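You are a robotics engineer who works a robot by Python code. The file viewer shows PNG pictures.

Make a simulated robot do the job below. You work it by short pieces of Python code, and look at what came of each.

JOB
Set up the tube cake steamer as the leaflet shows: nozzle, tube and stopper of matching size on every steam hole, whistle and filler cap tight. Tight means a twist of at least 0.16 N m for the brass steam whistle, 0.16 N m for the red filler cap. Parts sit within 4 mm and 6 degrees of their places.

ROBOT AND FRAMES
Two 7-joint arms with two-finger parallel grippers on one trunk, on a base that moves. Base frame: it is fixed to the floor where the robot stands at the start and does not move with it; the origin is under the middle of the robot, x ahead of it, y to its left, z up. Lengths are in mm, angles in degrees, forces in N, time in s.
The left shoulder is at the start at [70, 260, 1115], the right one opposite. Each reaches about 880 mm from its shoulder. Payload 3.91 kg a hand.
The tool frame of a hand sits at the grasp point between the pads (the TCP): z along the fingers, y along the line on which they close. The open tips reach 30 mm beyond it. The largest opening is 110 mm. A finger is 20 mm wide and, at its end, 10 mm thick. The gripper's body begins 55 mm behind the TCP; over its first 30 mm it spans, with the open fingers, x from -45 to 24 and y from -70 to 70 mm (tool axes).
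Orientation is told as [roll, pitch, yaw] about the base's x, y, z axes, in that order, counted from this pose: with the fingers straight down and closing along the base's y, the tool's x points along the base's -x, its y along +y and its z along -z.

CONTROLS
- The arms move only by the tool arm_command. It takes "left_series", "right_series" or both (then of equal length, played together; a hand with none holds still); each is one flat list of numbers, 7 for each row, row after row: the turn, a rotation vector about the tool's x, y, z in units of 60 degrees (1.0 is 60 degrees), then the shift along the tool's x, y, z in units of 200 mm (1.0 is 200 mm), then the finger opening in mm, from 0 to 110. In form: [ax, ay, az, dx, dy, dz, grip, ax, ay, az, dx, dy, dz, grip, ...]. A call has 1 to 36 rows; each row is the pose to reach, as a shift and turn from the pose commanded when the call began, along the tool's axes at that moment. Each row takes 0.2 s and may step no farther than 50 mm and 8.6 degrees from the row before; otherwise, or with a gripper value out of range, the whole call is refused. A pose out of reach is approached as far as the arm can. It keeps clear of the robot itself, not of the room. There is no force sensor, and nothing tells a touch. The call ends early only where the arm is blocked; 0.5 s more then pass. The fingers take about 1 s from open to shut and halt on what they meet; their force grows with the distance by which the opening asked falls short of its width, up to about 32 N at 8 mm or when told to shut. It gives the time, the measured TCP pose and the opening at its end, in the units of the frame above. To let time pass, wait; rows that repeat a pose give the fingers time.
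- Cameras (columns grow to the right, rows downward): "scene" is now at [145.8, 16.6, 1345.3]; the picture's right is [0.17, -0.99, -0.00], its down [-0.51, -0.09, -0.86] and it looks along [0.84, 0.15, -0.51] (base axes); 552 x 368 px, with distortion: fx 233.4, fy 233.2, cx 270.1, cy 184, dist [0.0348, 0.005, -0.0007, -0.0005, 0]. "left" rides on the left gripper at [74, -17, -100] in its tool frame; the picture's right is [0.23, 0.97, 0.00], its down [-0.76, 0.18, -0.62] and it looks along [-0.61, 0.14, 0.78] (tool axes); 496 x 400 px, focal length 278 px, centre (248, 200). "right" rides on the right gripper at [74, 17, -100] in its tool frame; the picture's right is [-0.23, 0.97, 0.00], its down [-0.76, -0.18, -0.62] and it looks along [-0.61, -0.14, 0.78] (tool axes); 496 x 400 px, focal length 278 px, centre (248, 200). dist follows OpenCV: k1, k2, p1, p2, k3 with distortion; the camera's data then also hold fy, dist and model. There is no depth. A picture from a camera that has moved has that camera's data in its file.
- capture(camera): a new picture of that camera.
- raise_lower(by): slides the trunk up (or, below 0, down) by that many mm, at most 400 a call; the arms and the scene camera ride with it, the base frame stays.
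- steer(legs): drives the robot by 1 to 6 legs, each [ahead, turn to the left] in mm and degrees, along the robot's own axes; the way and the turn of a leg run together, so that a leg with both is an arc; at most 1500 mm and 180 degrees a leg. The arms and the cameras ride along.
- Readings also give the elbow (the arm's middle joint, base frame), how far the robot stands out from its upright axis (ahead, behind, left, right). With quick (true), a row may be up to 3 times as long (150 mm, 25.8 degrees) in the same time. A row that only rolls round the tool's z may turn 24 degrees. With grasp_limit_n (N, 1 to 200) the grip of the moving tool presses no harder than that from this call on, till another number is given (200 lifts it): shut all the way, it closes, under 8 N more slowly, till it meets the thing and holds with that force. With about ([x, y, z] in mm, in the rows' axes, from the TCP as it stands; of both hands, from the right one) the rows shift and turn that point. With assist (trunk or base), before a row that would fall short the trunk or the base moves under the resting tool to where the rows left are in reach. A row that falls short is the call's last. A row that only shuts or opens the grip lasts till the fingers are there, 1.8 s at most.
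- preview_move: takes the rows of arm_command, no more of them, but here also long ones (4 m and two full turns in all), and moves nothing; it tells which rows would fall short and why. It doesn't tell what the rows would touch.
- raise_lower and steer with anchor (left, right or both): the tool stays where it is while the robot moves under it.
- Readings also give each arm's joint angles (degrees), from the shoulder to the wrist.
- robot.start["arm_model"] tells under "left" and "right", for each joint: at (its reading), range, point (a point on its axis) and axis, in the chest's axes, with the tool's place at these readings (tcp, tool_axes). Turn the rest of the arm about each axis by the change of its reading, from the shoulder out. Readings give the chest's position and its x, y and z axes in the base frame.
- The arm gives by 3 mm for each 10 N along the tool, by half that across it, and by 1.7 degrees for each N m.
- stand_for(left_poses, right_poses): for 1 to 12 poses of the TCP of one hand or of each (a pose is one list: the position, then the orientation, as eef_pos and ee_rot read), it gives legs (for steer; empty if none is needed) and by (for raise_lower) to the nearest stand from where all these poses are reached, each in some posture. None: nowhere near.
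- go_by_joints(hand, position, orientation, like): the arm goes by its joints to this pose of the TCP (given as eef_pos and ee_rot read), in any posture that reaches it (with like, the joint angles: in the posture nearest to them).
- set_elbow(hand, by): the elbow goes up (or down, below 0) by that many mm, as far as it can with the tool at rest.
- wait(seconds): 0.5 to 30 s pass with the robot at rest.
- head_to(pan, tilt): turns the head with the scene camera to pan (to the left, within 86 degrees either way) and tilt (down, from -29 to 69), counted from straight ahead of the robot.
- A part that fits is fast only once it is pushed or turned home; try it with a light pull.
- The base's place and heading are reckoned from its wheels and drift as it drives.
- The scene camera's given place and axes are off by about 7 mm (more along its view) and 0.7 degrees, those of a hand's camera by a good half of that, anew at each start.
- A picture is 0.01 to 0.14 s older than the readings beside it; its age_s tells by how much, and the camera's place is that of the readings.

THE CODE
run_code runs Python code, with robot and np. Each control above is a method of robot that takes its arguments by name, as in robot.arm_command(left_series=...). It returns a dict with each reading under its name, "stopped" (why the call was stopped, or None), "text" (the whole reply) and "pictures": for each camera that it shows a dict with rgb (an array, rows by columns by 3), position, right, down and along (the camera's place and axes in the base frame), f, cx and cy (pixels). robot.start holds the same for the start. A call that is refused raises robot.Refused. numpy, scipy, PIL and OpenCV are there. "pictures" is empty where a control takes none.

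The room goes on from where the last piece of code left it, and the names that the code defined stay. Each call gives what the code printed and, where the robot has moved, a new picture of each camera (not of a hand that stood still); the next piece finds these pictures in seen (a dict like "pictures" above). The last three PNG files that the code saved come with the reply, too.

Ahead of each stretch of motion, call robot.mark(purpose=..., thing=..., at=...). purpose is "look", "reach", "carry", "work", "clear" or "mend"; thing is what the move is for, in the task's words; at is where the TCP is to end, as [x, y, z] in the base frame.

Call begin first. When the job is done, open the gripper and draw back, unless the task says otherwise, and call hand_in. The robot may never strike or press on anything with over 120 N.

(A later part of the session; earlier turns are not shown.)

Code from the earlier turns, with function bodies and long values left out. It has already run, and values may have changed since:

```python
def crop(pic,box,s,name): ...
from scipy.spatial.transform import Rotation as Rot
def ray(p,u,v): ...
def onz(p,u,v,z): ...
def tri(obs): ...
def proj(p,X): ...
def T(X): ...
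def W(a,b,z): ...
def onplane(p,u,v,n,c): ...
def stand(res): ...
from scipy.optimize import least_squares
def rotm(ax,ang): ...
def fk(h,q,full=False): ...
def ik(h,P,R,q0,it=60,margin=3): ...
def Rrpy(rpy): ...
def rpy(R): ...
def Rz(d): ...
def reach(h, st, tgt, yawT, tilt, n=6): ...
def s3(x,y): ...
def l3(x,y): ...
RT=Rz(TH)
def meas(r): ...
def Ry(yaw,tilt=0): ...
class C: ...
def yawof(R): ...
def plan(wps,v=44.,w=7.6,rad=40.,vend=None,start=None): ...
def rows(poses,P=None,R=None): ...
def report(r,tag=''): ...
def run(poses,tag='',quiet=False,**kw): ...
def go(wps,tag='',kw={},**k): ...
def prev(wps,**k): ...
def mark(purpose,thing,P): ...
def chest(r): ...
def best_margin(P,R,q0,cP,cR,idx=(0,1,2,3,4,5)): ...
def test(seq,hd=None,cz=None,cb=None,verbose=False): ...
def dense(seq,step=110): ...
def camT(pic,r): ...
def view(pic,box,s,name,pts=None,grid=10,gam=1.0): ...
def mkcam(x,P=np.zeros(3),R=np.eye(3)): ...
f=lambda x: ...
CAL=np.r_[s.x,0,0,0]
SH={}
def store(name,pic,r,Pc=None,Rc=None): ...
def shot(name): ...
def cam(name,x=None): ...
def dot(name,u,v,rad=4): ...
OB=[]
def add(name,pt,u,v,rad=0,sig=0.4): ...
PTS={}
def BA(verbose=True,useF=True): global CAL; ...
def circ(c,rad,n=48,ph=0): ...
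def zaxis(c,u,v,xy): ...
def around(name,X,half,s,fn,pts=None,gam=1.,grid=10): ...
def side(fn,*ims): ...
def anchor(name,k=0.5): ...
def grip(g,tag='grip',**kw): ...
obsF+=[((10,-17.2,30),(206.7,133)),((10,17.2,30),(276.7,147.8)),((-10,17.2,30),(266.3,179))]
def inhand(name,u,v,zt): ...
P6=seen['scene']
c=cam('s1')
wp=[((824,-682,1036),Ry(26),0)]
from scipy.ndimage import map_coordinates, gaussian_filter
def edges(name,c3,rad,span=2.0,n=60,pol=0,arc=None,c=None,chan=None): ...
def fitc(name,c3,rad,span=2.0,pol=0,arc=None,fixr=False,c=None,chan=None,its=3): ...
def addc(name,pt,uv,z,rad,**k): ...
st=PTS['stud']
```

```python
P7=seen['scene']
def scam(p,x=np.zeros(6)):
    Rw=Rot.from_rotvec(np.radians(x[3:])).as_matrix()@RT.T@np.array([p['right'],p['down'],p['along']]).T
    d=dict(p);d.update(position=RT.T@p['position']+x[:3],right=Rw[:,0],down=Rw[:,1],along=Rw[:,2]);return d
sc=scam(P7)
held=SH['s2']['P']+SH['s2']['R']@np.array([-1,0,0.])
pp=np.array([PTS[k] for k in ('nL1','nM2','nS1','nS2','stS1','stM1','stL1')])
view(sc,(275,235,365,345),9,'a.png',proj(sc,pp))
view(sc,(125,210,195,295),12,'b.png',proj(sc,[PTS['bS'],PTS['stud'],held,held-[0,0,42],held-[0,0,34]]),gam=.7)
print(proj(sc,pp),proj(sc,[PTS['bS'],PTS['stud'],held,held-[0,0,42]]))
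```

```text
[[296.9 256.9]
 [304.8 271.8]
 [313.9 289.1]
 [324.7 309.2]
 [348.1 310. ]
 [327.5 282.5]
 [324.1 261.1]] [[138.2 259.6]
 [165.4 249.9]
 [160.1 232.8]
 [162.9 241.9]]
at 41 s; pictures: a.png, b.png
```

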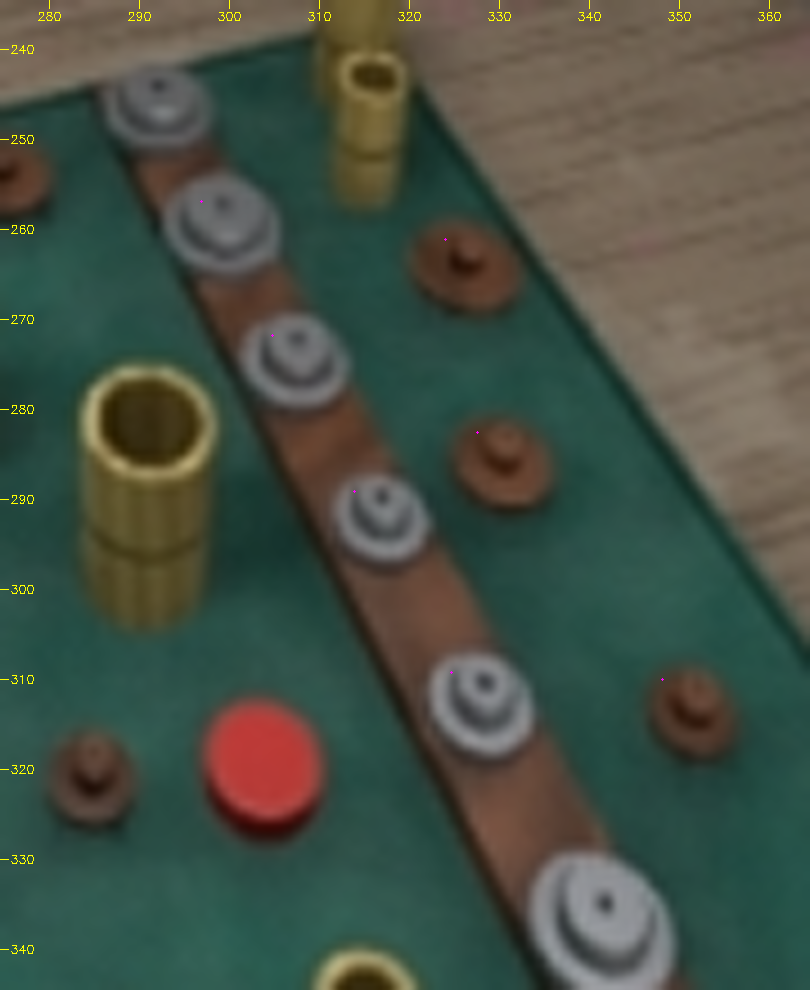

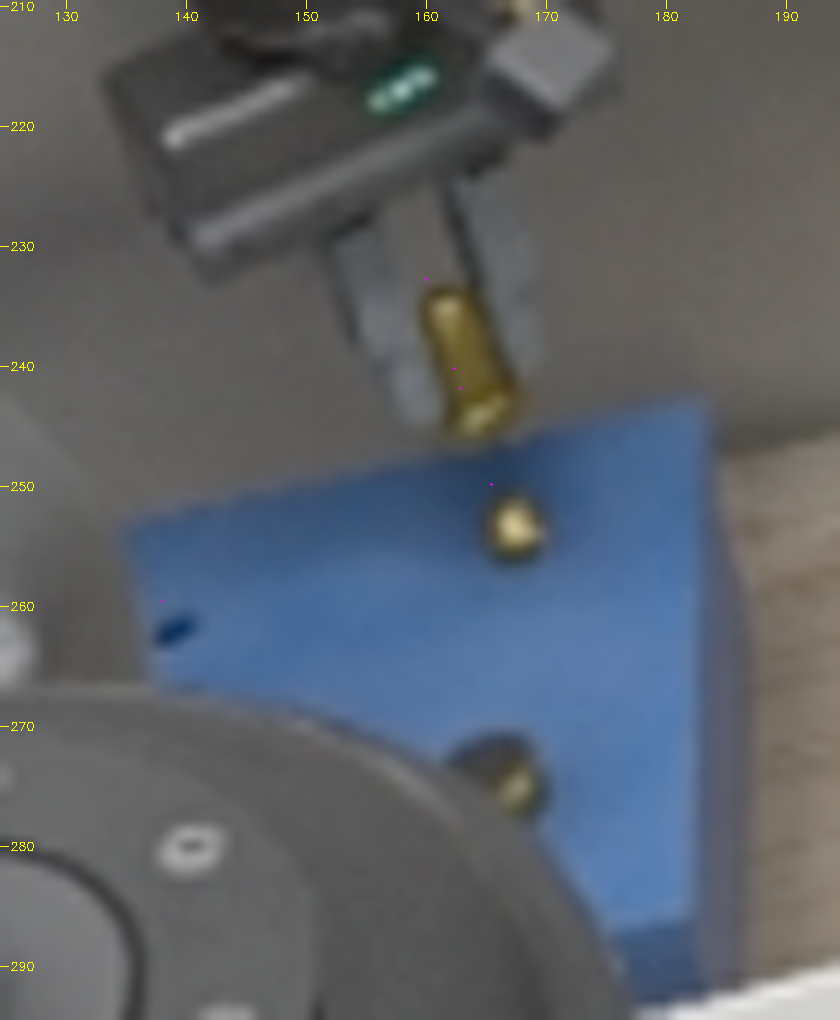

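```python
SH['P7']=dict(rgb=P7['rgb']);SH['P6']=dict(rgb=P6['rgb'])
SOB=[(P7,k,dot('P7',u,v,2) if rad else np.array([u,v]),sg) for k,u,v,rad,sg in [('nL1',299.4,257.2,1,.25),('nM2',307.4,272.4,1,.25),('nS1',317,289.9,1,.25),('nS2',328.4,310.3,1,.25),('nM1',292,244.3,1,.25),('stS1',351.4,310.6,0,.5),('stM1',330.6,283,0,.5),('cornerBR',183.6,242.5,0,.5)]]
SOB.append((P7,'bS',dot('P7',139.1,262.1,3),.25));print([(o[1],o[2]) for o in SOB])
SFIX=[(P7,held,np.array([161.7,234.3]),.6),(P7,held-[0,0,38],np.array([164.6,243.4]),.5)]
view(cam('s2'),(130,95,165,125),20,'a.png',grid=5)
add('s2','cornerBR',145.3,109,0,0.6)
SCAL=np.zeros(6)
def BA(verbose=True,show=None):
    global CAL,SCAL
    names=sorted({o[0] for o in OB});pts=sorted({o[1] for o in OB if sum(p[1]==o[1] for p in OB+SOB)>1})
    X0=[tri([(cam(o[0]),*o[2]) for o in OB if o[1]==p]+[(scam(o[0],SCAL),*o[2]) for o in SOB if o[1]==p])[0] for p in pts]
    nn=6*len(names);x0=np.r_[CAL,np.zeros(nn),np.ravel(X0),SCAL,0,0];ix={p:i for i,p in enumerate(pts)}
    def f(x,sh=False):
        D=x[6:6+nn].reshape(-1,6);X=x[6+nn:-8].reshape(-1,3);res=[x[:3]/4,x[3:6]/0.5,(D[:,:3]/0.55).ravel(),(D[:,3:]/0.09).ravel(),x[-2:]/0.4,x[-8:-5]/7,x[-5:-2]/0.7]
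        for i,n in enumerate(names):
            c=mkcam(x[:6],SH[n]['P']+D[i,:3],Rot.from_rotvec(np.radians(D[i,3:])).as_matrix()@SH[n]['R'])
            ob=[o for o in OB if o[0]==n and o[1] in ix]
            if not ob: continue
            e=np.atleast_2d(proj(c,X[[ix[o[1]] for o in ob]]))-np.array([o[2] for o in ob]);res.append((e/np.array([o[3] for o in ob])[:,None]).ravel())
            if sh:
                for o,ee in zip(ob,e):
                    if np.abs(ee).max()>0.8:print('  res',n,o[1],ee)
        for p,k,uv,sg in SOB+SFIX:
            if isinstance(k,str) and k not in ix: continue
            e=proj(scam(p,x[-8:-2]),X[ix[k]] if isinstance(k,str) else k)-uv;res.append(e/sg)
            if sh and np.abs(e).max()>0.4:print('  scene',k,e)
        Xf=np.array([o[0] for o in obsF],float);Xf[:,1]+=np.sign(Xf[:,1])*x[-1];Xf[:,2]+=x[-2]
        res.append(((proj(mkcam(x[:6]),Xf)-np.array([o[1] for o in obsF]))/1.0).ravel())
        return np.concatenate(res)
    s=least_squares(f,x0,method='lm');CAL=s.x[:6];SCAL=s.x[-8:-2];cov=np.sqrt(np.diag(np.linalg.inv(s.jac.T@s.jac)))
    X=s.x[6+nn:-8].reshape(-1,3);D=s.x[6:6+nn].reshape(-1,6)
    for p,x in zip(pts,X):PTS[p]=x
    for n,d in zip(names,D): SH[n]['D']=d
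    if verbose:
        f(s.x,True);print('CAL',CAL.round(2).tolist(),'+-',cov[:6].round(2).tolist(),'SCAL',SCAL,'fing',s.x[-2:],'chi',round(2*s.cost),len(s.fun)-len(s.x))
        for i,p in enumerate(pts):
            if show is None or p in show:print(p,X[i],cov[6+nn+3*i:][:3])
BA();print(SH['s1']['D'],SH['s2']['D'])
```

```text
[('nL1', array([299.3, 257.2])), ('nM2', array([307.6, 272.2])), ('nS1', array([317.1, 289.6])), ('nS2', array([328.5, 310.4])), ('nM1', array([292.2, 244. ])), ('stS1', array([351.4, 310.6])), ('stM1', array([330.6, 283. ])), ('cornerBR', array([183.6, 242.5])), ('bS', array([138.9, 262.2]))]
  scene stS1 [0.5 0.1]
  scene cornerBR [-0.4  0.2]
  scene [ 825.5 -682.5  999.1] [-0.4 -0.8]
CAL [-0.63, 4.3, 2.17, -0.37, -0.14, 0.13] +- [0.52, 0.4, 0.87, 0.1, 0.1, 0.18] SCAL [ 8.4  3.4 -1.2  0.5 -0.  -0.2] fing [-0.2  1.2] chi 57 100
bL [ 823.6 -513.6  945.1] [1.6 3.8 3.6]
bS [ 821.7 -591.4  942.4] [1.  1.3 2.1]
cornerBR [ 866.2 -735.6  942.9] [2.9 0.7 4.9]
fM [ 726.6 -588.1  942.3] [0.7 2.1 3.1]
nL1 [  693.  -1143.6   890. ] [1.  0.7 1.2]
nM1 [  764.7 -1146.1   891. ] [2.3 1.  3.3]
nM2 [  620.8 -1141.    890. ] [0.8 0.6 1.1]
nS1 [  548.7 -1138.4   890.1] [0.6 0.5 1.1]
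nS2 [  476.4 -1135.9   890.7] [0.5 0.5 1.5]
stL1 [  645.8 -1235.3   884. ] [1.7 0.9 3. ]
stM1 [  561.5 -1199.3   881.1] [0.8 0.5 1.3]
stM2 [  759.2 -1069.4   886.8] [12.7  3.6 20.6]
stS1 [  455.9 -1207.    881.8] [0.5 0.6 1.6]
stud [ 819.2 -683.8  960.2] [1.7 1.1 4.3]
wh2 [  516.7 -1187.9   900.3] [0.7 0.5 1.3]
whistle [  501.7 -1226.6   901.3] [0.7 0.7 1.8]
[-0.2  0.1 -0.   0.  -0.   0. ] [ 0.3 -0.   0.2  0.   0.  -0. ]
at 41 s; pictures: a.png
```

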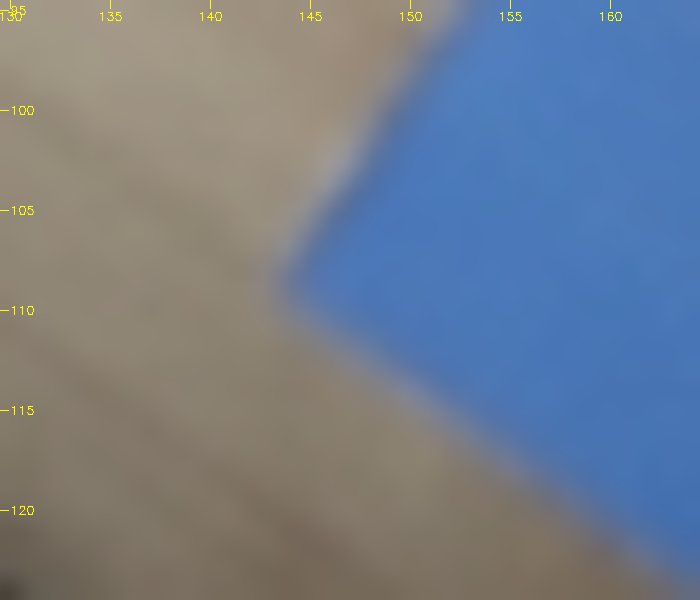

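```python
OB[-1]=('s2','cornerBR',np.array([143.2,109.]),0.6)
ZB=942.5
for n,cs,top in [('s2',[(241,90.8),(252.3,92.8)],(244.7,113.1)),('s1',[(269.5,128.3),(279.3,125.3)],(279.8,146.5))]:
    c=cam(n);A,B=[onz(c,*uv,ZB) for uv in cs];m=(A+B)/2;e=B-A;L=np.linalg.norm(e);nrm=np.array([e[1],-e[0],0])/L
    if nrm@(m-c['position'])<0:nrm=-nrm
    ctr=m+nrm*L*0.866;print(n,L,ctr,zaxis(c,*top,ctr),zaxis(c,244.8,106.7,ctr) if n=='s2' else '')
print(PTS['stud'])
ch=mkcam(CAL);print(onz(ch,237.3,194,-0.5))
hx=[circ([-1,0,34],13.8,6,ph) for ph in (0,)]
for uv in [(234,129.5),(258.6,137.6),(234.5,121.3),(258.3,129.3)]:print([onz(ch,*uv,z) for z in (33,34,42,43)])
```

```text
s2 7.755385943184361 [ 817.8 -684.4  942.5] [ 817.9 -684.5  963.1] [ 817.8 -684.5  952.1]
s1 7.7876382510026305 [ 818.4 -685.   942.5] [ 818.2 -684.5  962.5] 
[ 819.2 -683.8  960.2]
[-0.8  0.2 -0.5]
[array([13.3, -5.2, 33. ]), array([12.8, -5.2, 34. ]), array([ 9.2, -4.7, 42. ]), array([ 8.7, -4.6, 43. ])]
[array([11.7,  7.9, 33. ]), array([11.3,  8.1, 34. ]), array([ 7.5,  9.3, 42. ]), array([ 7. ,  9.5, 43. ])]
[array([17.6, -5.8, 33. ]), array([17.1, -5.8, 34. ]), array([13.7, -5.3, 42. ]), array([13.3, -5.3, 43. ])]
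[array([16.1,  6.6, 33. ]), array([15.7,  6.8, 34. ]), array([12.2,  8. , 42. ]), array([11.7,  8.1, 43. ])]
at 41 s; pictures: none, as the robot has not moved
```

```python
def anchor(name,k=0.5,kr=None):
    s=SH[name];D=s.get('D',np.zeros(6));kr=k if kr is None else kr
    C.P=C.P+k*(s['P']+D[:3]-C.P);C.R=Rot.from_rotvec(kr*Rot.from_matrix(s['R']@C.R.T).as_rotvec()).as_matrix()@C.R
anchor('s2',1,0.5)
ST=np.array([818.3,-684.5])
go([((*ST,1012),Ry(26),0),((*ST,1001),Ry(26),0)],'set',vend=1.5,rad=4);shot('s3')
print(dot('s3',237,193,9))
side('a.png',view(cam('s2'),(190,80,300,210),5,None,gam=.8),view(cam('s3'),(190,80,300,210),5,None,gam=.8))
```

```text
set t 42.7 P [ 817.3 -684.7 1004. ] rpy [-0.1 -0.1 26.2] err [-1.  -0.2  3. ] [-0.05, -0.13, 0.2] w 18.0 q [  74  101 -101   74  -65   10  162] elb [ 626. -577. 1360.] chest 1353.0 
s3 pose-cmd [-1.  -0.2  3. ] [ 0.3 -0.3  4.1] [-0.08, -0.08, 0.27]
[237.1 194.1]
at 43 s; pictures: scene, left, a.png
```

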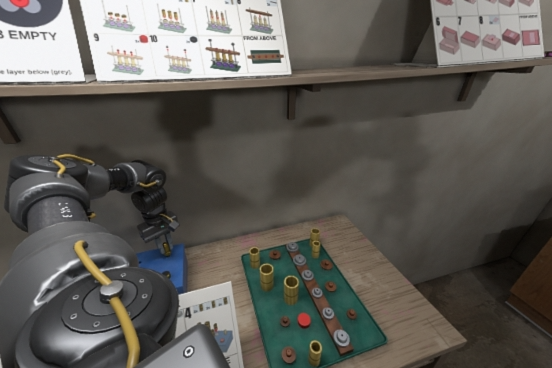

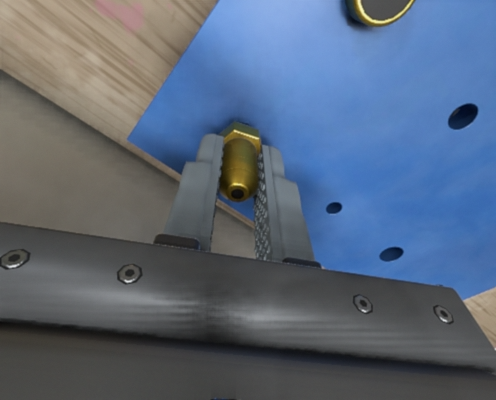

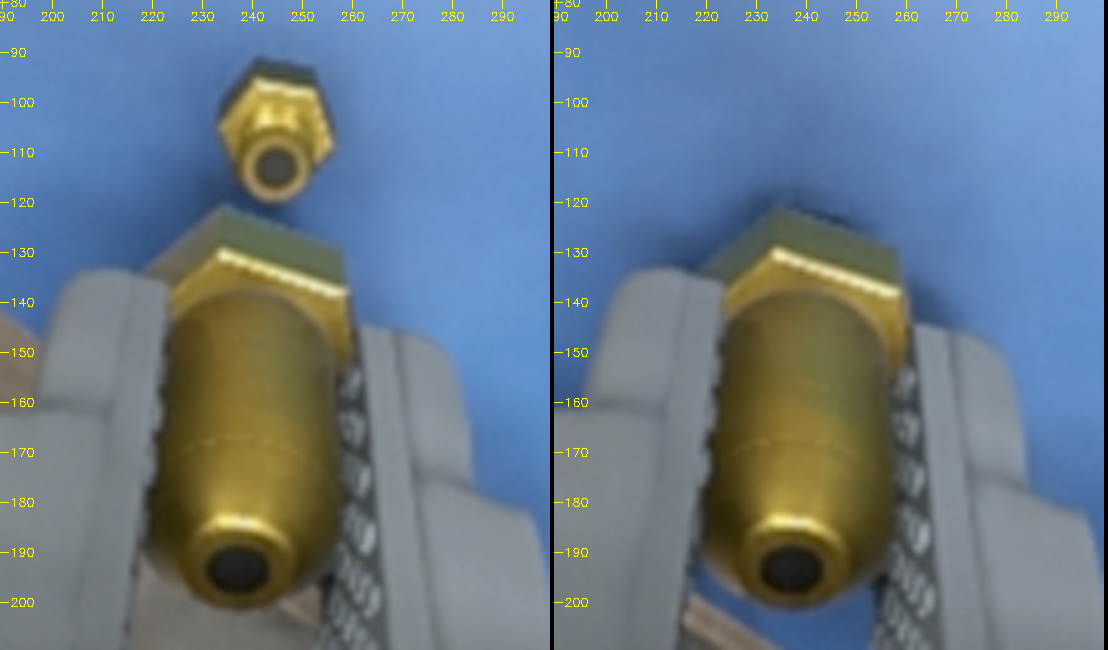

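```python
for pt,rad in [('bS',5.8),('bL',9.8),('fM',7.8)]: addc('s3',pt,proj(cam('s3'),PTS[pt]),ZB,rad,pol=1,span=3)
view(cam('s3'),(115,125,150,155),20,'a.png',grid=5)
add('s3','cornerBR',127.3,140.7,0,0.8)
BA(show=['bS','bL','fM','stud','cornerBR'])
for n in ('s1','s2','s3'):print(n,SH[n]['P']+SH[n]['D'][:3],SH[n]['D'])
view(seen['scene'],(135,215,195,285),14,'b.png',gam=.7);
```

```text
s3 bS [ 822.2 -591.2  942.5] r 5.83 e 0.07 60 [333.5 207.7]
s3 bL [ 825.3 -510.3  942.5] r 9.78 e 0.09 53 [390.8 253.9]
s3 fM [ 727.1 -587.5  942.5] r 7.97 e 0.09 60 [462.3 116.4]
  scene stS1 [0.5 0.1]
  scene [ 825.5 -682.5  999.1] [-0.4 -0.7]
CAL [-0.6, 4.3, 2.21, -0.38, -0.15, 0.13] +- [0.51, 0.4, 0.87, 0.1, 0.1, 0.18] SCAL [ 8.1  3.4 -1.3  0.5 -0.1 -0.2] fing [-0.1  1.2] chi 60 108
bL [ 824.4 -512.   943.7] [1.2 2.9 2.6]
bS [ 821.9 -591.3  942.4] [0.9 1.3 1.8]
cornerBR [ 866.9 -736.1  943.4] [2.6 0.6 4.1]
fM [ 726.9 -588.1  942.7] [0.7 1.6 2.3]
stud [ 819.2 -683.6  960.5] [1.6 1.1 4.2]
s1 [ 799.6 -715.7 1046.6] [-0.1  0.3 -0.   0.  -0.   0. ]
s2 [ 825.1 -682.7 1037.2] [ 0.5  0.2  0.1  0.   0.  -0.1]
s3 [ 817.6 -685.1 1004.6] [-0.3 -0.4  0.   0.  -0.   0. ]
at 43 s; pictures: a.png, b.png
```

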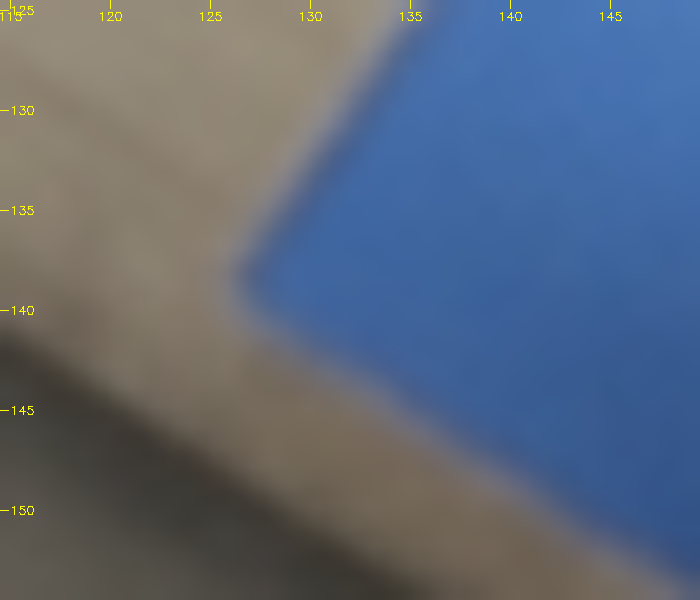

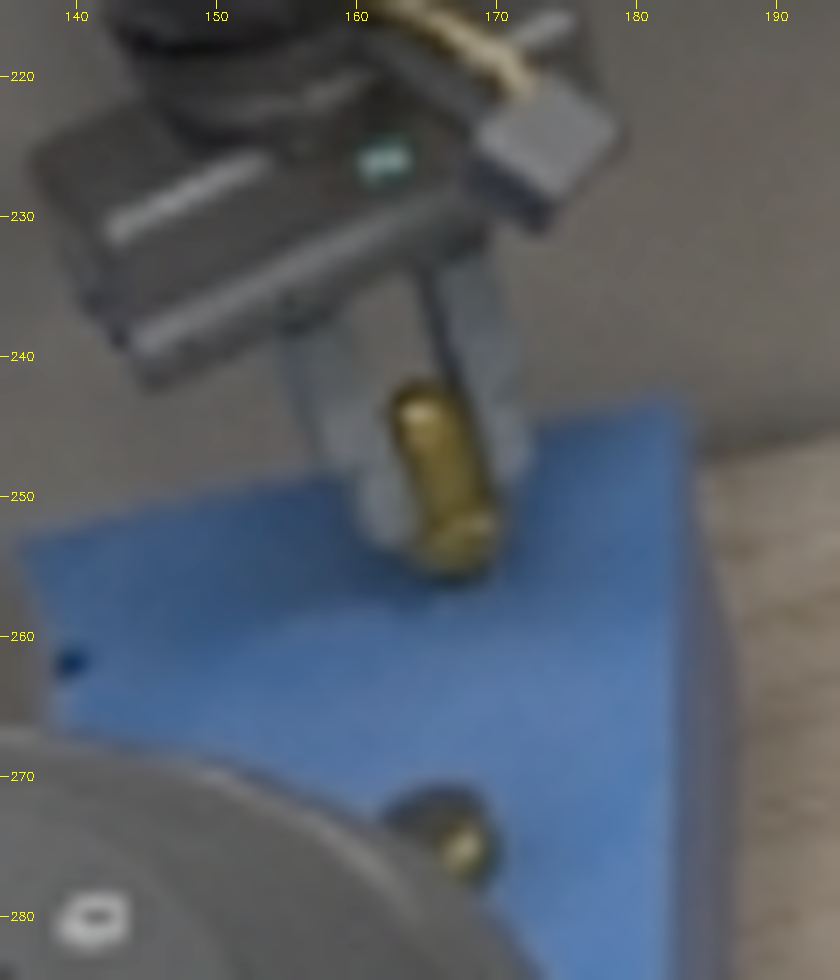

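```python
OB[-1]=('s3','cornerBR',np.array([125.8,139.]),0.6)
def turn(xy,z0,z1,y0,y1,g,step=16,tag='turn',**kw):
    n=int(np.ceil(abs(y1-y0)/step))+1
    w=np.ones(n);w[0]=w[-1]=0.5;s=np.cumsum(w)/w.sum()
    P0_=C.P.copy()
    ps=[(np.r_[xy,z0+(z1-z0)*t],Ry(y0+(y1-y0)*t),g) for t in s]
    # keep every call under half a turn
    k=max(1,int(170//(abs(y1-y0)/w.sum())))
    o=[];R0_=C.R.copy();Pc=C.P.copy()
    for (p,R,g_),t in zip(ps,s):
        o+=[0,0,-(y1-y0)*t/60]+list(R0_.T@(p-Pc)/200)+[g_]
    r=robot.arm_command(left_series=[float(x) for x in o],**kw)
    C.r=r;C.P=ps[-1][0].copy();C.R=R0_@Rz(-(y1-y0));C.g=g
    report(r,tag)
    if r['stopped']: print(r['text'])
    return r
mark('work','brass steam whistle',(*ST,1000))
run([(np.array([818.7,-684.1,1001.5]),Ry(26),0)],'centre') if False else None
ST=np.array([818.7,-684.1])
turn(ST,1001,1000.5,26,-110,0);shot('s4')
print(dot('s4',237,193,9))
side('a.png',view(cam('s3'),(190,80,300,210),5,None,gam=.8),view(cam('s4'),(190,80,300,210),5,None,gam=.8))
```

```text
turn t 45.1 P [ 817.1 -683.6 1003.5] rpy [   0.     0.  -109.9] err [-1.6  0.5  3. ] [0.0, 0.0, 0.1] w 18.0 q [ 52 101 -87  76 -58  15  30] elb [ 630. -584. 1381.] chest 1349.8 
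s4 pose-cmd [-1.6  0.5  3. ] [0.4 0.4 2.9] [-0.01, -0.03, 0.11]
[237.3 193.3]
at 45 s; pictures: scene, left, a.png
```

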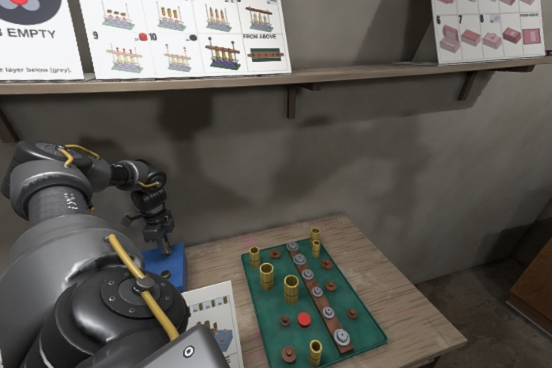

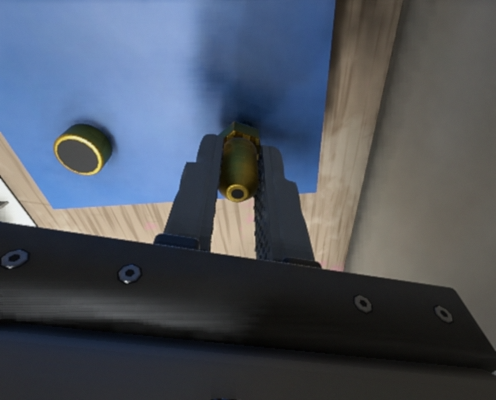

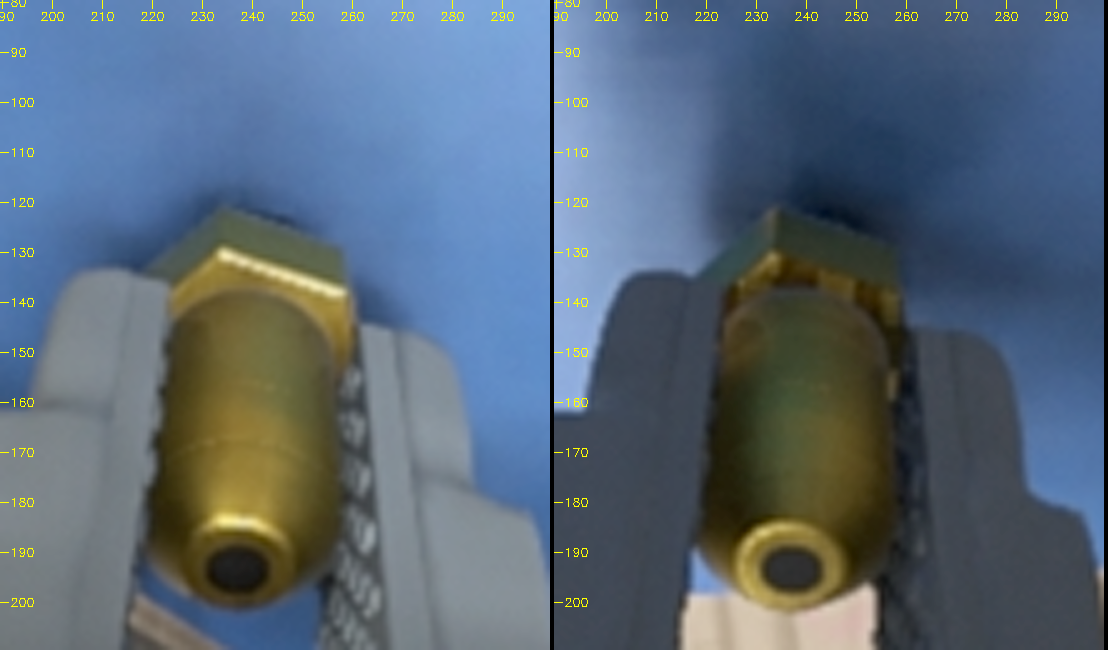

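```python
c=cam('s4');print('table back',[onz(c,*uv,856) for uv in [(403,2),(341,265)]])
print(tri([(cam('s4'),77,156),(cam('s3'),381.5,1)]))
side('a.png',view(cam('s4'),(45,110,125,190),7,None),view(cam('s3'),(340,0,420,40),7,None))
view(cam('s4'),(300,175,335,205),20,'b.png',grid=5);
```

```text
table back [array([ 942. , -638.9,  856. ]), array([ 924.3, -939.9,  856. ])]
(array([ 727.3, -678.9,  961.4]), [1.7, 1.7])
at 45 s; pictures: a.png, b.png
```

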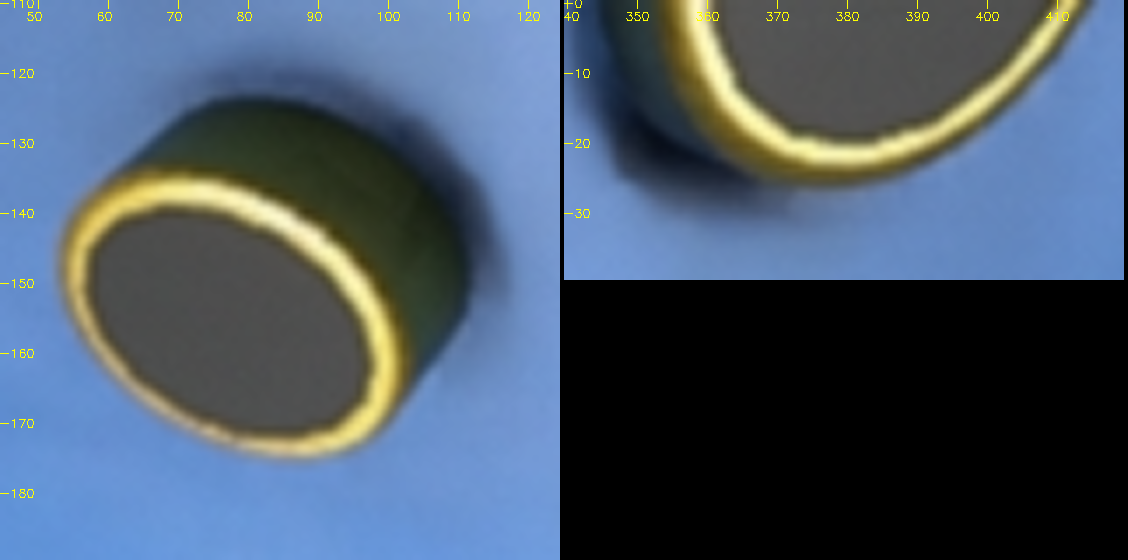

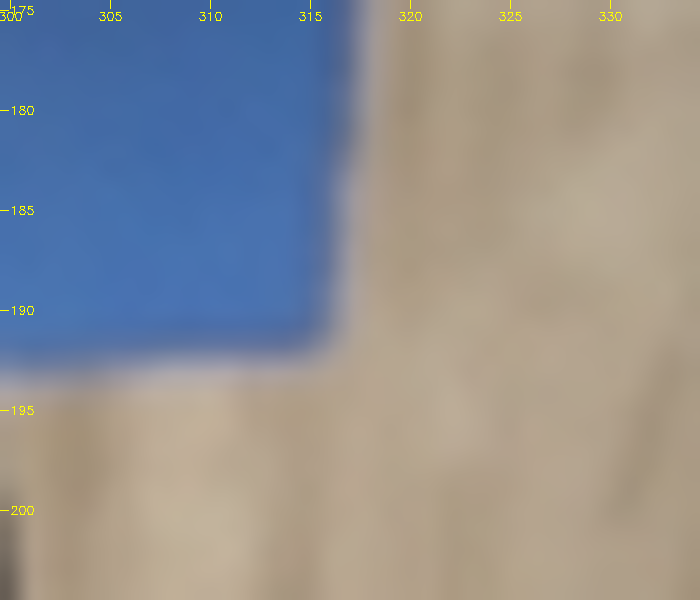

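```python
add('s4','cornerBR',316.3,192.3,0,0.6)
for n in ('s4','s3'): addc(n,'fill',(727.3,-678.9,0),958,14,pol=1,span=2.5,chan=[.7,.7,0])
BA(show=['bS','bL','fM','stud','cornerBR','fill'])
for n in ('s2','s3','s4'):print(n,SH[n]['P']+SH[n]['D'][:3],SH[n]['D'])
turn(ST,1000.5,999.5,-110,-298,0);shot('s5')
print(dot('s5',237,193,9))
side('a.png',view(cam('s4'),(190,80,300,210),5,None,gam=.8),view(cam('s5'),(190,80,300,210),5,None,gam=.8))
```

```text
s4 fill [ 725.8 -678.6  958. ] r 13.81 e 0.21 22 [ 80.4 153.4]
s3 fill [ 725.4 -682.4  958. ] r 15.35 e 0.3 10 [382.1 -11.9]
  scene stS1 [0.5 0.1]
  scene [ 825.5 -682.5  999.1] [-0.5 -0.7]
CAL [-0.59, 4.33, 2.17, -0.38, -0.15, 0.14] +- [0.5, 0.4, 0.86, 0.1, 0.1, 0.17] SCAL [ 8.3  3.6 -1.5  0.5 -0.1 -0.3] fing [-0.1  1.2] chi 59 110
bL [ 824.  -512.7  944.4] [1.2 2.8 2.5]
bS [ 821.5 -591.8  943.1] [0.8 1.2 1.8]
cornerBR [ 866.5 -736.6  943.3] [0.7 0.5 1.2]
fM [ 726.8 -588.6  943.4] [0.7 1.6 2.2]
stud [ 818.8 -683.9  961.1] [1.5 1.  4.1]
s2 [ 824.9 -682.9 1037.2] [ 0.3  0.1  0.2  0.   0.  -0.1]
s3 [ 817.6 -684.8 1004.5] [-0.4 -0.1 -0.1  0.  -0.   0. ]
s4 [ 818.3 -683.7 1003.6] [ 0.2 -0.1  0.1 -0.  -0.   0. ]
turn t 48.2 P [ 816.9 -685.3 1003.9] rpy [-0.1 -0.1 62.1] err [-1.8 -1.2  4.4] [0.04, -0.14, 0.1] w 18.0 q [  27  102  -73   78  -47   19 -151] elb [ 634. -600. 1406.] chest 1354.2 
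s5 pose-cmd [-1.8 -1.2  4.4] [-0.3 -0.3  5.1] [-0.03, -0.12, 0.08]
[237.3 194.6]
at 48 s; pictures: scene, left, a.png
```

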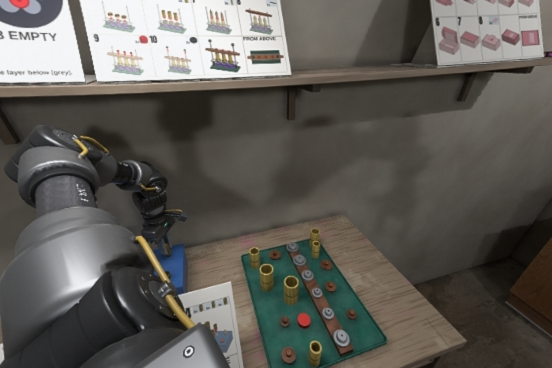

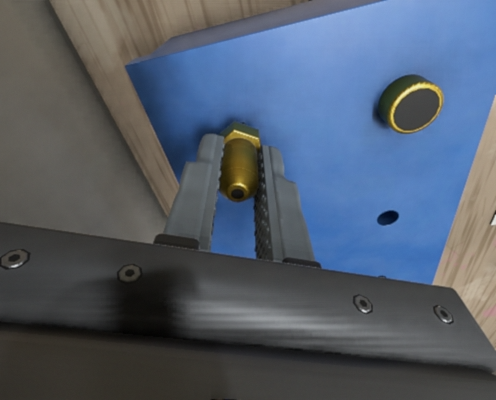

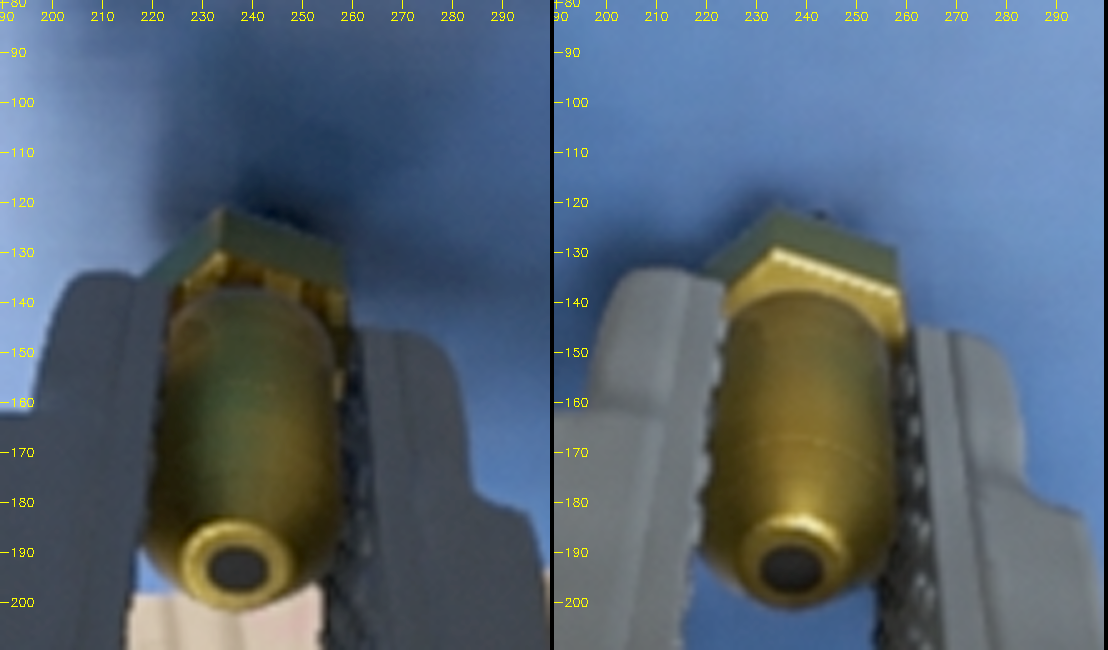

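```python
OB[:]=[o for o in OB if o[1]!='fill']
addc('s4','fill',(77.7,155.5),961,12,pol=1,span=2.5,chan=[.7,.7,0])
addc('s5','fill',(416,110),961,12,pol=1,span=2.5,chan=[.7,.7,0])
c3,r_=addc('s3','fill',(386,-10),961,12,pol=1,span=2.5,chan=[.7,.7,0])
addc('s5','fM',(388,217.5),ZB,7.9,pol=1,span=3)
side('a.png',view(cam('s5'),(110,50,145,80),16,None,grid=5),view(cam('s5'),(225,112,265,142),16,None,grid=5,gam=.6))
add('s5','cornerBR',124.5,65.5,0,0.8)
BA(show=['bS','bL','fM','stud','cornerBR','fill'])
for n in ('s2','s3','s4','s5'):print(n,SH[n]['P']+SH[n]['D'][:3],SH[n]['D'])
```

```text
s4 fill [ 725.5 -678.7  961. ] r 10.94 e 0.07 60 [ 77.6 156.2]
s5 fill [ 723.9 -680.6  961. ] r 11.1 e 0.06 60 [415.6 109.9]
s3 fill [ 724.5 -681.5  961. ] r 11.0 e 0.04 22 [388.  -11.8]
s5 fM [ 726.6 -585.3  942.5] r 7.88 e 0.11 56 [387.3 217.7]
  scene stS1 [0.5 0.1]
  scene [ 825.5 -682.5  999.1] [-0.4 -0.7]
CAL [-0.72, 4.42, 2.24, -0.35, -0.12, 0.14] +- [0.49, 0.39, 0.84, 0.1, 0.1, 0.17] SCAL [ 8.4  3.2 -1.1  0.5 -0.  -0.2] fing [-0.1  1.2] chi 71 117
bL [ 824.4 -511.8  943.8] [1.1 2.6 2.2]
bS [ 821.7 -591.4  942.9] [0.8 1.2 1.6]
cornerBR [ 866.2 -736.5  943.5] [0.6 0.5 1.1]
fM [ 726.9 -587.7  942.8] [0.6 1.1 1.4]
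fill [ 723.5 -680.4  958.6] [0.6 0.4 0.9]
stud [ 818.9 -683.6  961. ] [1.4 1.  4. ]
s2 [ 825.  -682.7 1037.4] [ 0.4  0.2  0.3  0.   0.  -0.1]
s3 [ 817.5 -684.6 1004.7] [-0.4  0.1  0.1 -0.   0.  -0. ]
s4 [ 818.1 -683.9 1003.7] [ 0.  -0.3  0.3 -0.   0.   0. ]
s5 [ 817.8 -685.2 1003.6] [ 0.2 -0.4 -0.7 -0.  -0.   0.1]
at 48 s; pictures: a.png
```

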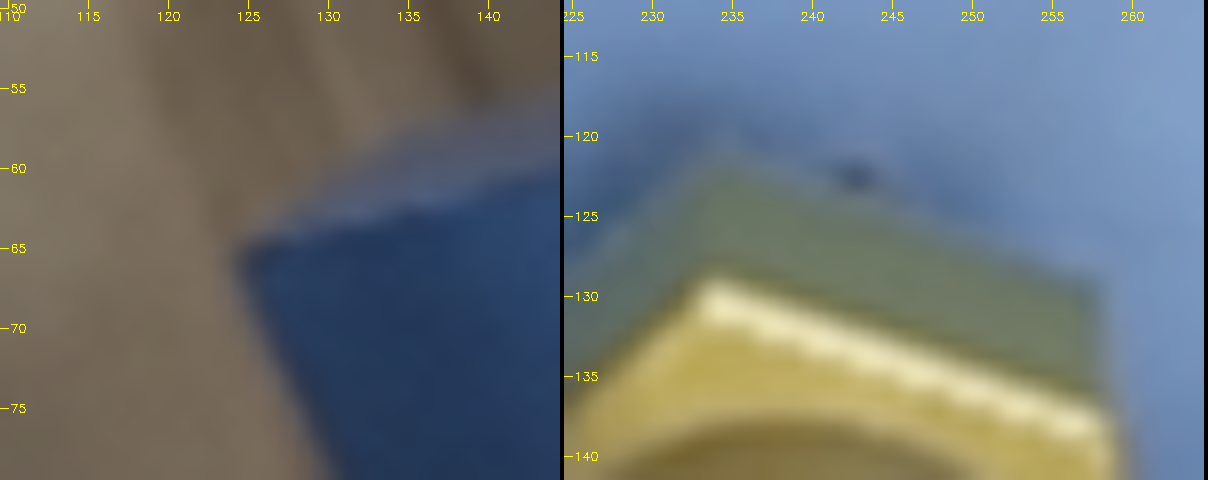

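```python
run([(np.r_[ST,1003.5],C.R.copy(),0),(np.r_[ST,1007],C.R.copy(),0)],'pull');shot('s6')
print(dot('s6',237,193,9))
for n in ('s5','s6'):
    c=cam('s5');print(n,fitc(n,onz(c,415.6,110,958.6),11,pol=1,span=2.5,chan=[.7,.7,0],c=c),fitc(n,onz(c,387.3,217.7,ZB),7.9,pol=1,span=2.5,c=c))
```

```text
pull t 48.9 P [ 817.  -685.2 1003.9] rpy [ 0.1  0.  61.9] err [-1.7 -1.1 -3.1] [0.05, 0.09, -0.1] w 18.0 q [  27  103  -73   79  -47   19 -151] elb [ 634. -602. 1406.] chest 1354.2 
s6 pose-cmd [-1.7 -1.1 -3.1] [-0.3 -0.4 -2.3] [-0.02, 0.04, -0.12]
[237.3 194.6]
s5 (array([ 722.7, -679.3,  958.6]), np.float64(11.278126551301616), 0.06020687374936262, 60) (array([ 726.7, -585.5,  942.5]), np.float64(7.865570977570716), 0.11230321069805571, 56)
s6 (array([ 722.8, -680.4,  958.6]), np.float64(11.257681290482736), 0.06118637384247716, 60) (array([ 725.9, -586.6,  942.5]), np.float64(7.81605631164056), 0.13398016654492828, 56)
at 49 s; pictures: scene
```

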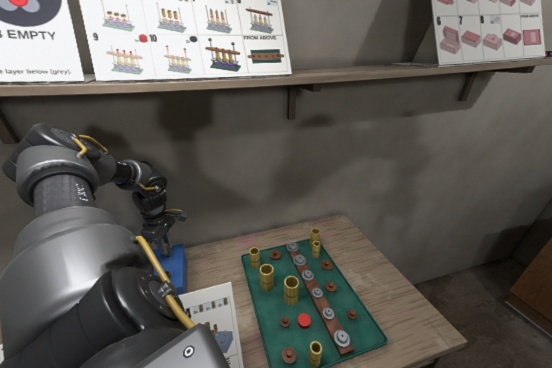

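```python
ST=np.array([818.4,-684.2])
run([(np.r_[ST,1003.5],C.R.copy(),0),(np.r_[ST,1003.5],C.R.copy(),36)],'open')
turn(ST,1003.5,1003.5,-298,12,36,step=23,tag='wind');shot('s7')
grip(0);shot('s8')
def yerr(): return np.degrees(Rot.from_matrix(meas(C.r)[1]@C.R.T).as_rotvec())[2]
y=12;z=1003.5;ims=[view(cam('s8'),(205,110,275,210),4,None,gam=.7)]
for i in range(4):
    turn(ST,z,z-0.3,y,y-75,0);y-=75;z-=0.3;shot(f't{i}')
    ims.append(view(cam(f't{i}'),(205,110,275,210),4,None,gam=.7))
    if yerr()>0.3:break
side('a.png',*ims)
```

```text
open t 49.9 P [ 817.6 -682.8 1003.9] rpy [ 0.1 -0.1 62. ] err [-0.8  1.4  0.4] [0.14, 0.04, 0.0] w 35.8 q [  27  103  -73   78  -47   20 -152] elb [ 633. -603. 1407.] chest 1355.1 
wind t 53.2 P [ 816.3 -683.4 1004. ] rpy [ 0.  -0.1 12.1] err [-2.1  0.8  0.5] [0.02, -0.1, 0.1] w 35.8 q [ 70 102 -98  75 -65  11 148] elb [ 625. -575. 1364.] chest 1349.4 
s7 pose-cmd [-2.1  0.8  0.5] [0.1 1.4 1. ] [0.03, -0.05, 0.12]
grip t 54.0 P [ 816.6 -684.7 1003.5] rpy [-0.1  0.  11.9] err [-1.8 -0.5  0. ] [-0.1, -0.02, -0.1] w 18.0 q [ 70 102 -98  75 -64  11 148] elb [ 623. -576. 1360.] chest 1349.4 
s8 pose-cmd [-1.8 -0.5  0. ] [0.2 0.2 0.4] [-0.13, 0.02, -0.08]
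turn t 56.0 P [ 816.9 -684.3 1003.2] rpy [ -0.1   0.  -63. ] err [-1.5 -0.1  0. ] [-0.05, 0.09, 0.0] w 18.0 q [ 57 101 -90  76 -60  14  76] elb [ 628. -582. 1374.] chest 1349.4 
t0 pose-cmd [-1.5 -0.1  0. ] [-1.  -0.7 -0.6] [-0.02, 0.14, -0.01]
turn t 58.4 P [ 817.2 -684.5 1003.4] rpy [   0.     0.  -138.1] err [-1.2 -0.3  0.5] [0.0, 0.0, -0.1] w 18.0 q [ 49 102 -86  77 -57  15   3] elb [ 631. -587. 1384.] chest 1351.4 
t1 pose-cmd [-1.2 -0.3  0.5] [-0.3 -0.1  0.6] [0.05, -0.01, -0.05]
turn t 60.1 P [ 817.1 -684.9 1003.1] rpy [  0.    0.  146.9] err [-1.3 -0.7  0.5] [0.0, 0.0, -0.1] w 18.0 q [ 38 102 -79  77 -52  17 -69] elb [ 632. -594. 1392.] chest 1350.7 
t2 pose-cmd [-1.3 -0.7  0.5] [-0.4  0.7  0.5] [-0.03, -0.04, -0.09]
turn t 61.6 P [ 817.5 -683.9 1000.8] rpy [-0.1  0.1 71.6] err [-0.9  0.3 -1.5] [-0.13, -0.06, -0.4] w 18.0 q [  26  103  -72   79  -46   20 -141] elb [ 632. -600. 1407.] chest 1350.4 
t3 pose-cmd [-0.9  0.3 -1.5] [-0.4 -0.2  0.7] [-0.15, -0.05, -0.37]
at 62 s; pictures: scene, left, a.png
```

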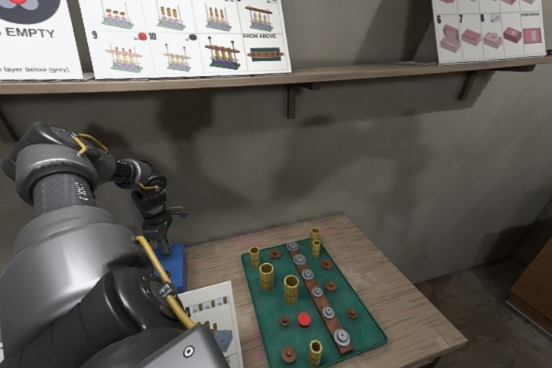

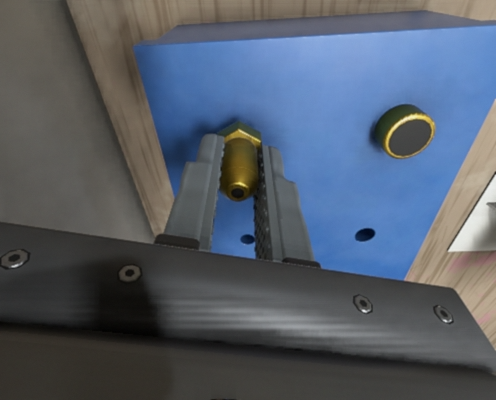

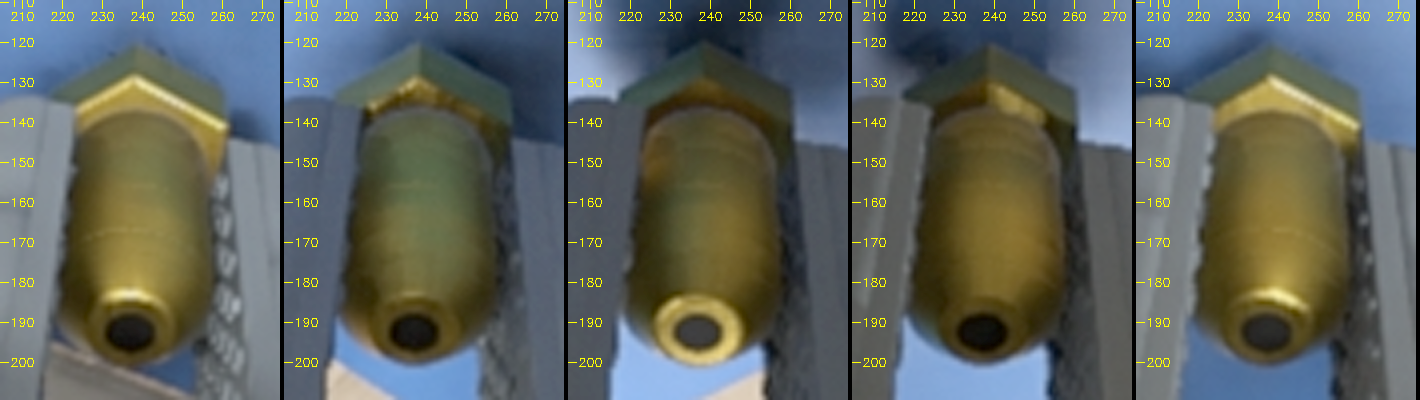

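```python
def hexv(n): return view(cam(n),(205,110,275,210),4,None,gam=.7)
ST=np.array([818.1,-684.2]);z=1002.0
run([(np.r_[ST,z],C.R.copy(),36)],'open')
turn(ST,z,z,-288,24,36,step=23,tag='wind')
grip(0);shot('u');ims=[hexv('u')];y=24
for i in range(3):
    turn(ST,z,z-0.5,y,y-108,0,step=20);y-=108;z-=0.5;shot(f'u{i}')
    ims.append(hexv(f'u{i}'))
    if yerr()>0.35:break
side('a.png',*ims)
```

```text
open t 63.2 P [ 816.7 -684.2 1002.7] rpy [ 0.1  0.1 72.1] err [-1.4  0.   0.7] [-0.06, 0.13, 0.1] w 35.5 q [  26  103  -72   78  -46   20 -141] elb [ 632. -602. 1403.] chest 1350.4 
wind t 67.0 P [ 816.4 -684.  1002.5] rpy [ 0.2 -0.1 23.7] err [-1.7  0.2  0.5] [0.22, -0.01, -0.3] w 35.5 q [ 71 101 -98  74 -65  10 160] elb [ 629. -579. 1360.] chest 1349.2 
grip t 67.8 P [ 817.  -684.6 1002.9] rpy [ 0.1 -0.2 23.7] err [-1.1 -0.4  0.9] [0.17, -0.14, -0.3] w 17.8 q [ 71 101 -98  74 -65  10 160] elb [ 629. -579. 1360.] chest 1349.1 
u pose-cmd [-1.1 -0.4  0.9] [ 0.4 -0.8  0.5] [0.15, -0.08, -0.27]
turn t 69.6 P [ 816.7 -684.8 1002.5] rpy [  0.3  -0.3 -83.9] err [-1.4 -0.6  1. ] [-0.27, -0.33, 0.1] w 17.7 q [ 57 102 -90  76 -59  14  56] elb [ 627. -579. 1374.] chest 1350.4 
u0 pose-cmd [-1.4 -0.6  1. ] [ 0.6 -0.7  0.8] [-0.17, -0.24, 0.17]
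turn t 71.4 P [ 818.3 -684.8 1001.6] rpy [  0.1  -0.2 167.9] err [ 0.2 -0.6  0.6] [-0.06, 0.22, -0.1] w 17.7 q [ 40 102 -80  77 -53  17 -49] elb [ 631. -592. 1389.] chest 1349.8 
u1 pose-cmd [ 0.2 -0.6  0.6] [-0.1 -0.4  1.8] [-0.05, 0.13, -0.11]
turn t 73.3 P [ 818.6 -684.8 1001.2] rpy [ 0.  -0.1 60. ] err [ 0.5 -0.6  0.7] [0.09, -0.05, 0.0] w 17.7 q [  27  103  -73   78  -47   19 -153] elb [ 635. -600. 1403.] chest 1349.5 
u2 pose-cmd [ 0.5 -0.6  0.7] [0.3 0.9 0.3] [0.09, -0.01, 0.04]
at 73 s; pictures: scene, left, a.png
```

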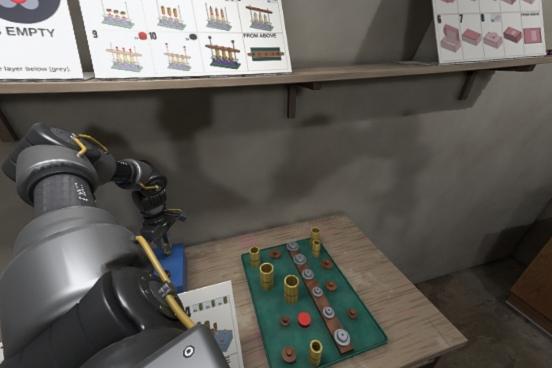

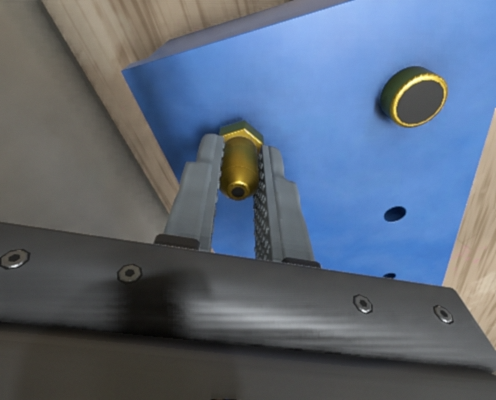

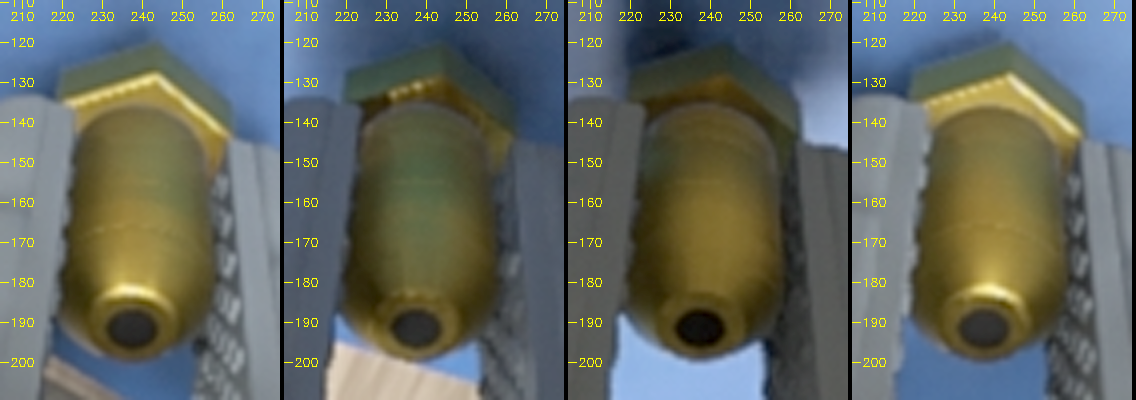

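```python
PTS['fill']
def locate(name,feats,verbose=True):
    """feats: list of (3D point, uv). Refines the TCP pose of a shot."""
    s=SH[name];X=np.array([f[0] for f in feats]);U=np.array([f[1] for f in feats])
    def f(d): return np.r_[(np.atleast_2d(proj(mkcam(CAL,s['P']+d[:3],Rot.from_rotvec(np.radians(d[3:])).as_matrix()@s['R']),X))-U).ravel()/0.25,d[:3]/0.8,d[3:]/0.12]
    r_=least_squares(f,np.zeros(6));s['D']=r_.x
    if verbose:print(name,'TCP',s['P']+r_.x[:3],r_.x.round(2).tolist(),'res',(r_.fun[:-6]*.25).round(1))
    return s['P']+r_.x[:3]
def cfeat(name,pt,rad,**k):
    c=cam(name);c3,r_,e,n=fitc(name,PTS[pt],rad,span=3,**k);return (PTS[pt],proj(c,c3)),r_,n
for n in ('s5','t3','u2'):
    a,ra,na=cfeat(n,'fill',11.2,pol=1,chan=[.7,.7,0]);b,rb,nb=cfeat(n,'fM',7.9,pol=1)
    p=locate(n,[a,b]);d=dot(n,237,192.5,9);print(ra,rb,d,'whistle top',zaxis(mkcam(CAL,p,SH[n]['R']),*d,(818.1,-684.3)))
side('a.png',view(cam('s5'),(100,30,460,240),2,None,gam=.8),view(cam('u2'),(100,30,460,240),2,None,gam=.8))
```

```text
s5 TCP [ 817.6 -685.  1003. ] [0.02, -0.16, -1.24, -0.0, -0.02, 0.17] res [-0.2  0.1  0.3 -0.1]
11.28110378324928 7.84885637405088 [237.3 194.6] whistle top [ 817.8 -684.2 1004. ]
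t3 TCP [ 817.5 -684.6 1001.7] [-0.29, -0.47, -0.23, 0.05, 0.01, 0.12] res [-0.1 -0.1  0.2  0.1]
11.117220725715615 7.666937098116324 [237.3 193.2] whistle top [ 817.4 -684.2 1002.2]
u2 TCP [ 818.2 -684.2 1001. ] [-0.32, -0.11, -0.06, -0.01, 0.0, 0.01] res [ 0.  0. -0. -0.]
11.20042691547122 7.749246090934706 [237.6 192.4] whistle top [ 817.9 -684.2 1001.6]
at 73 s; pictures: a.png
```

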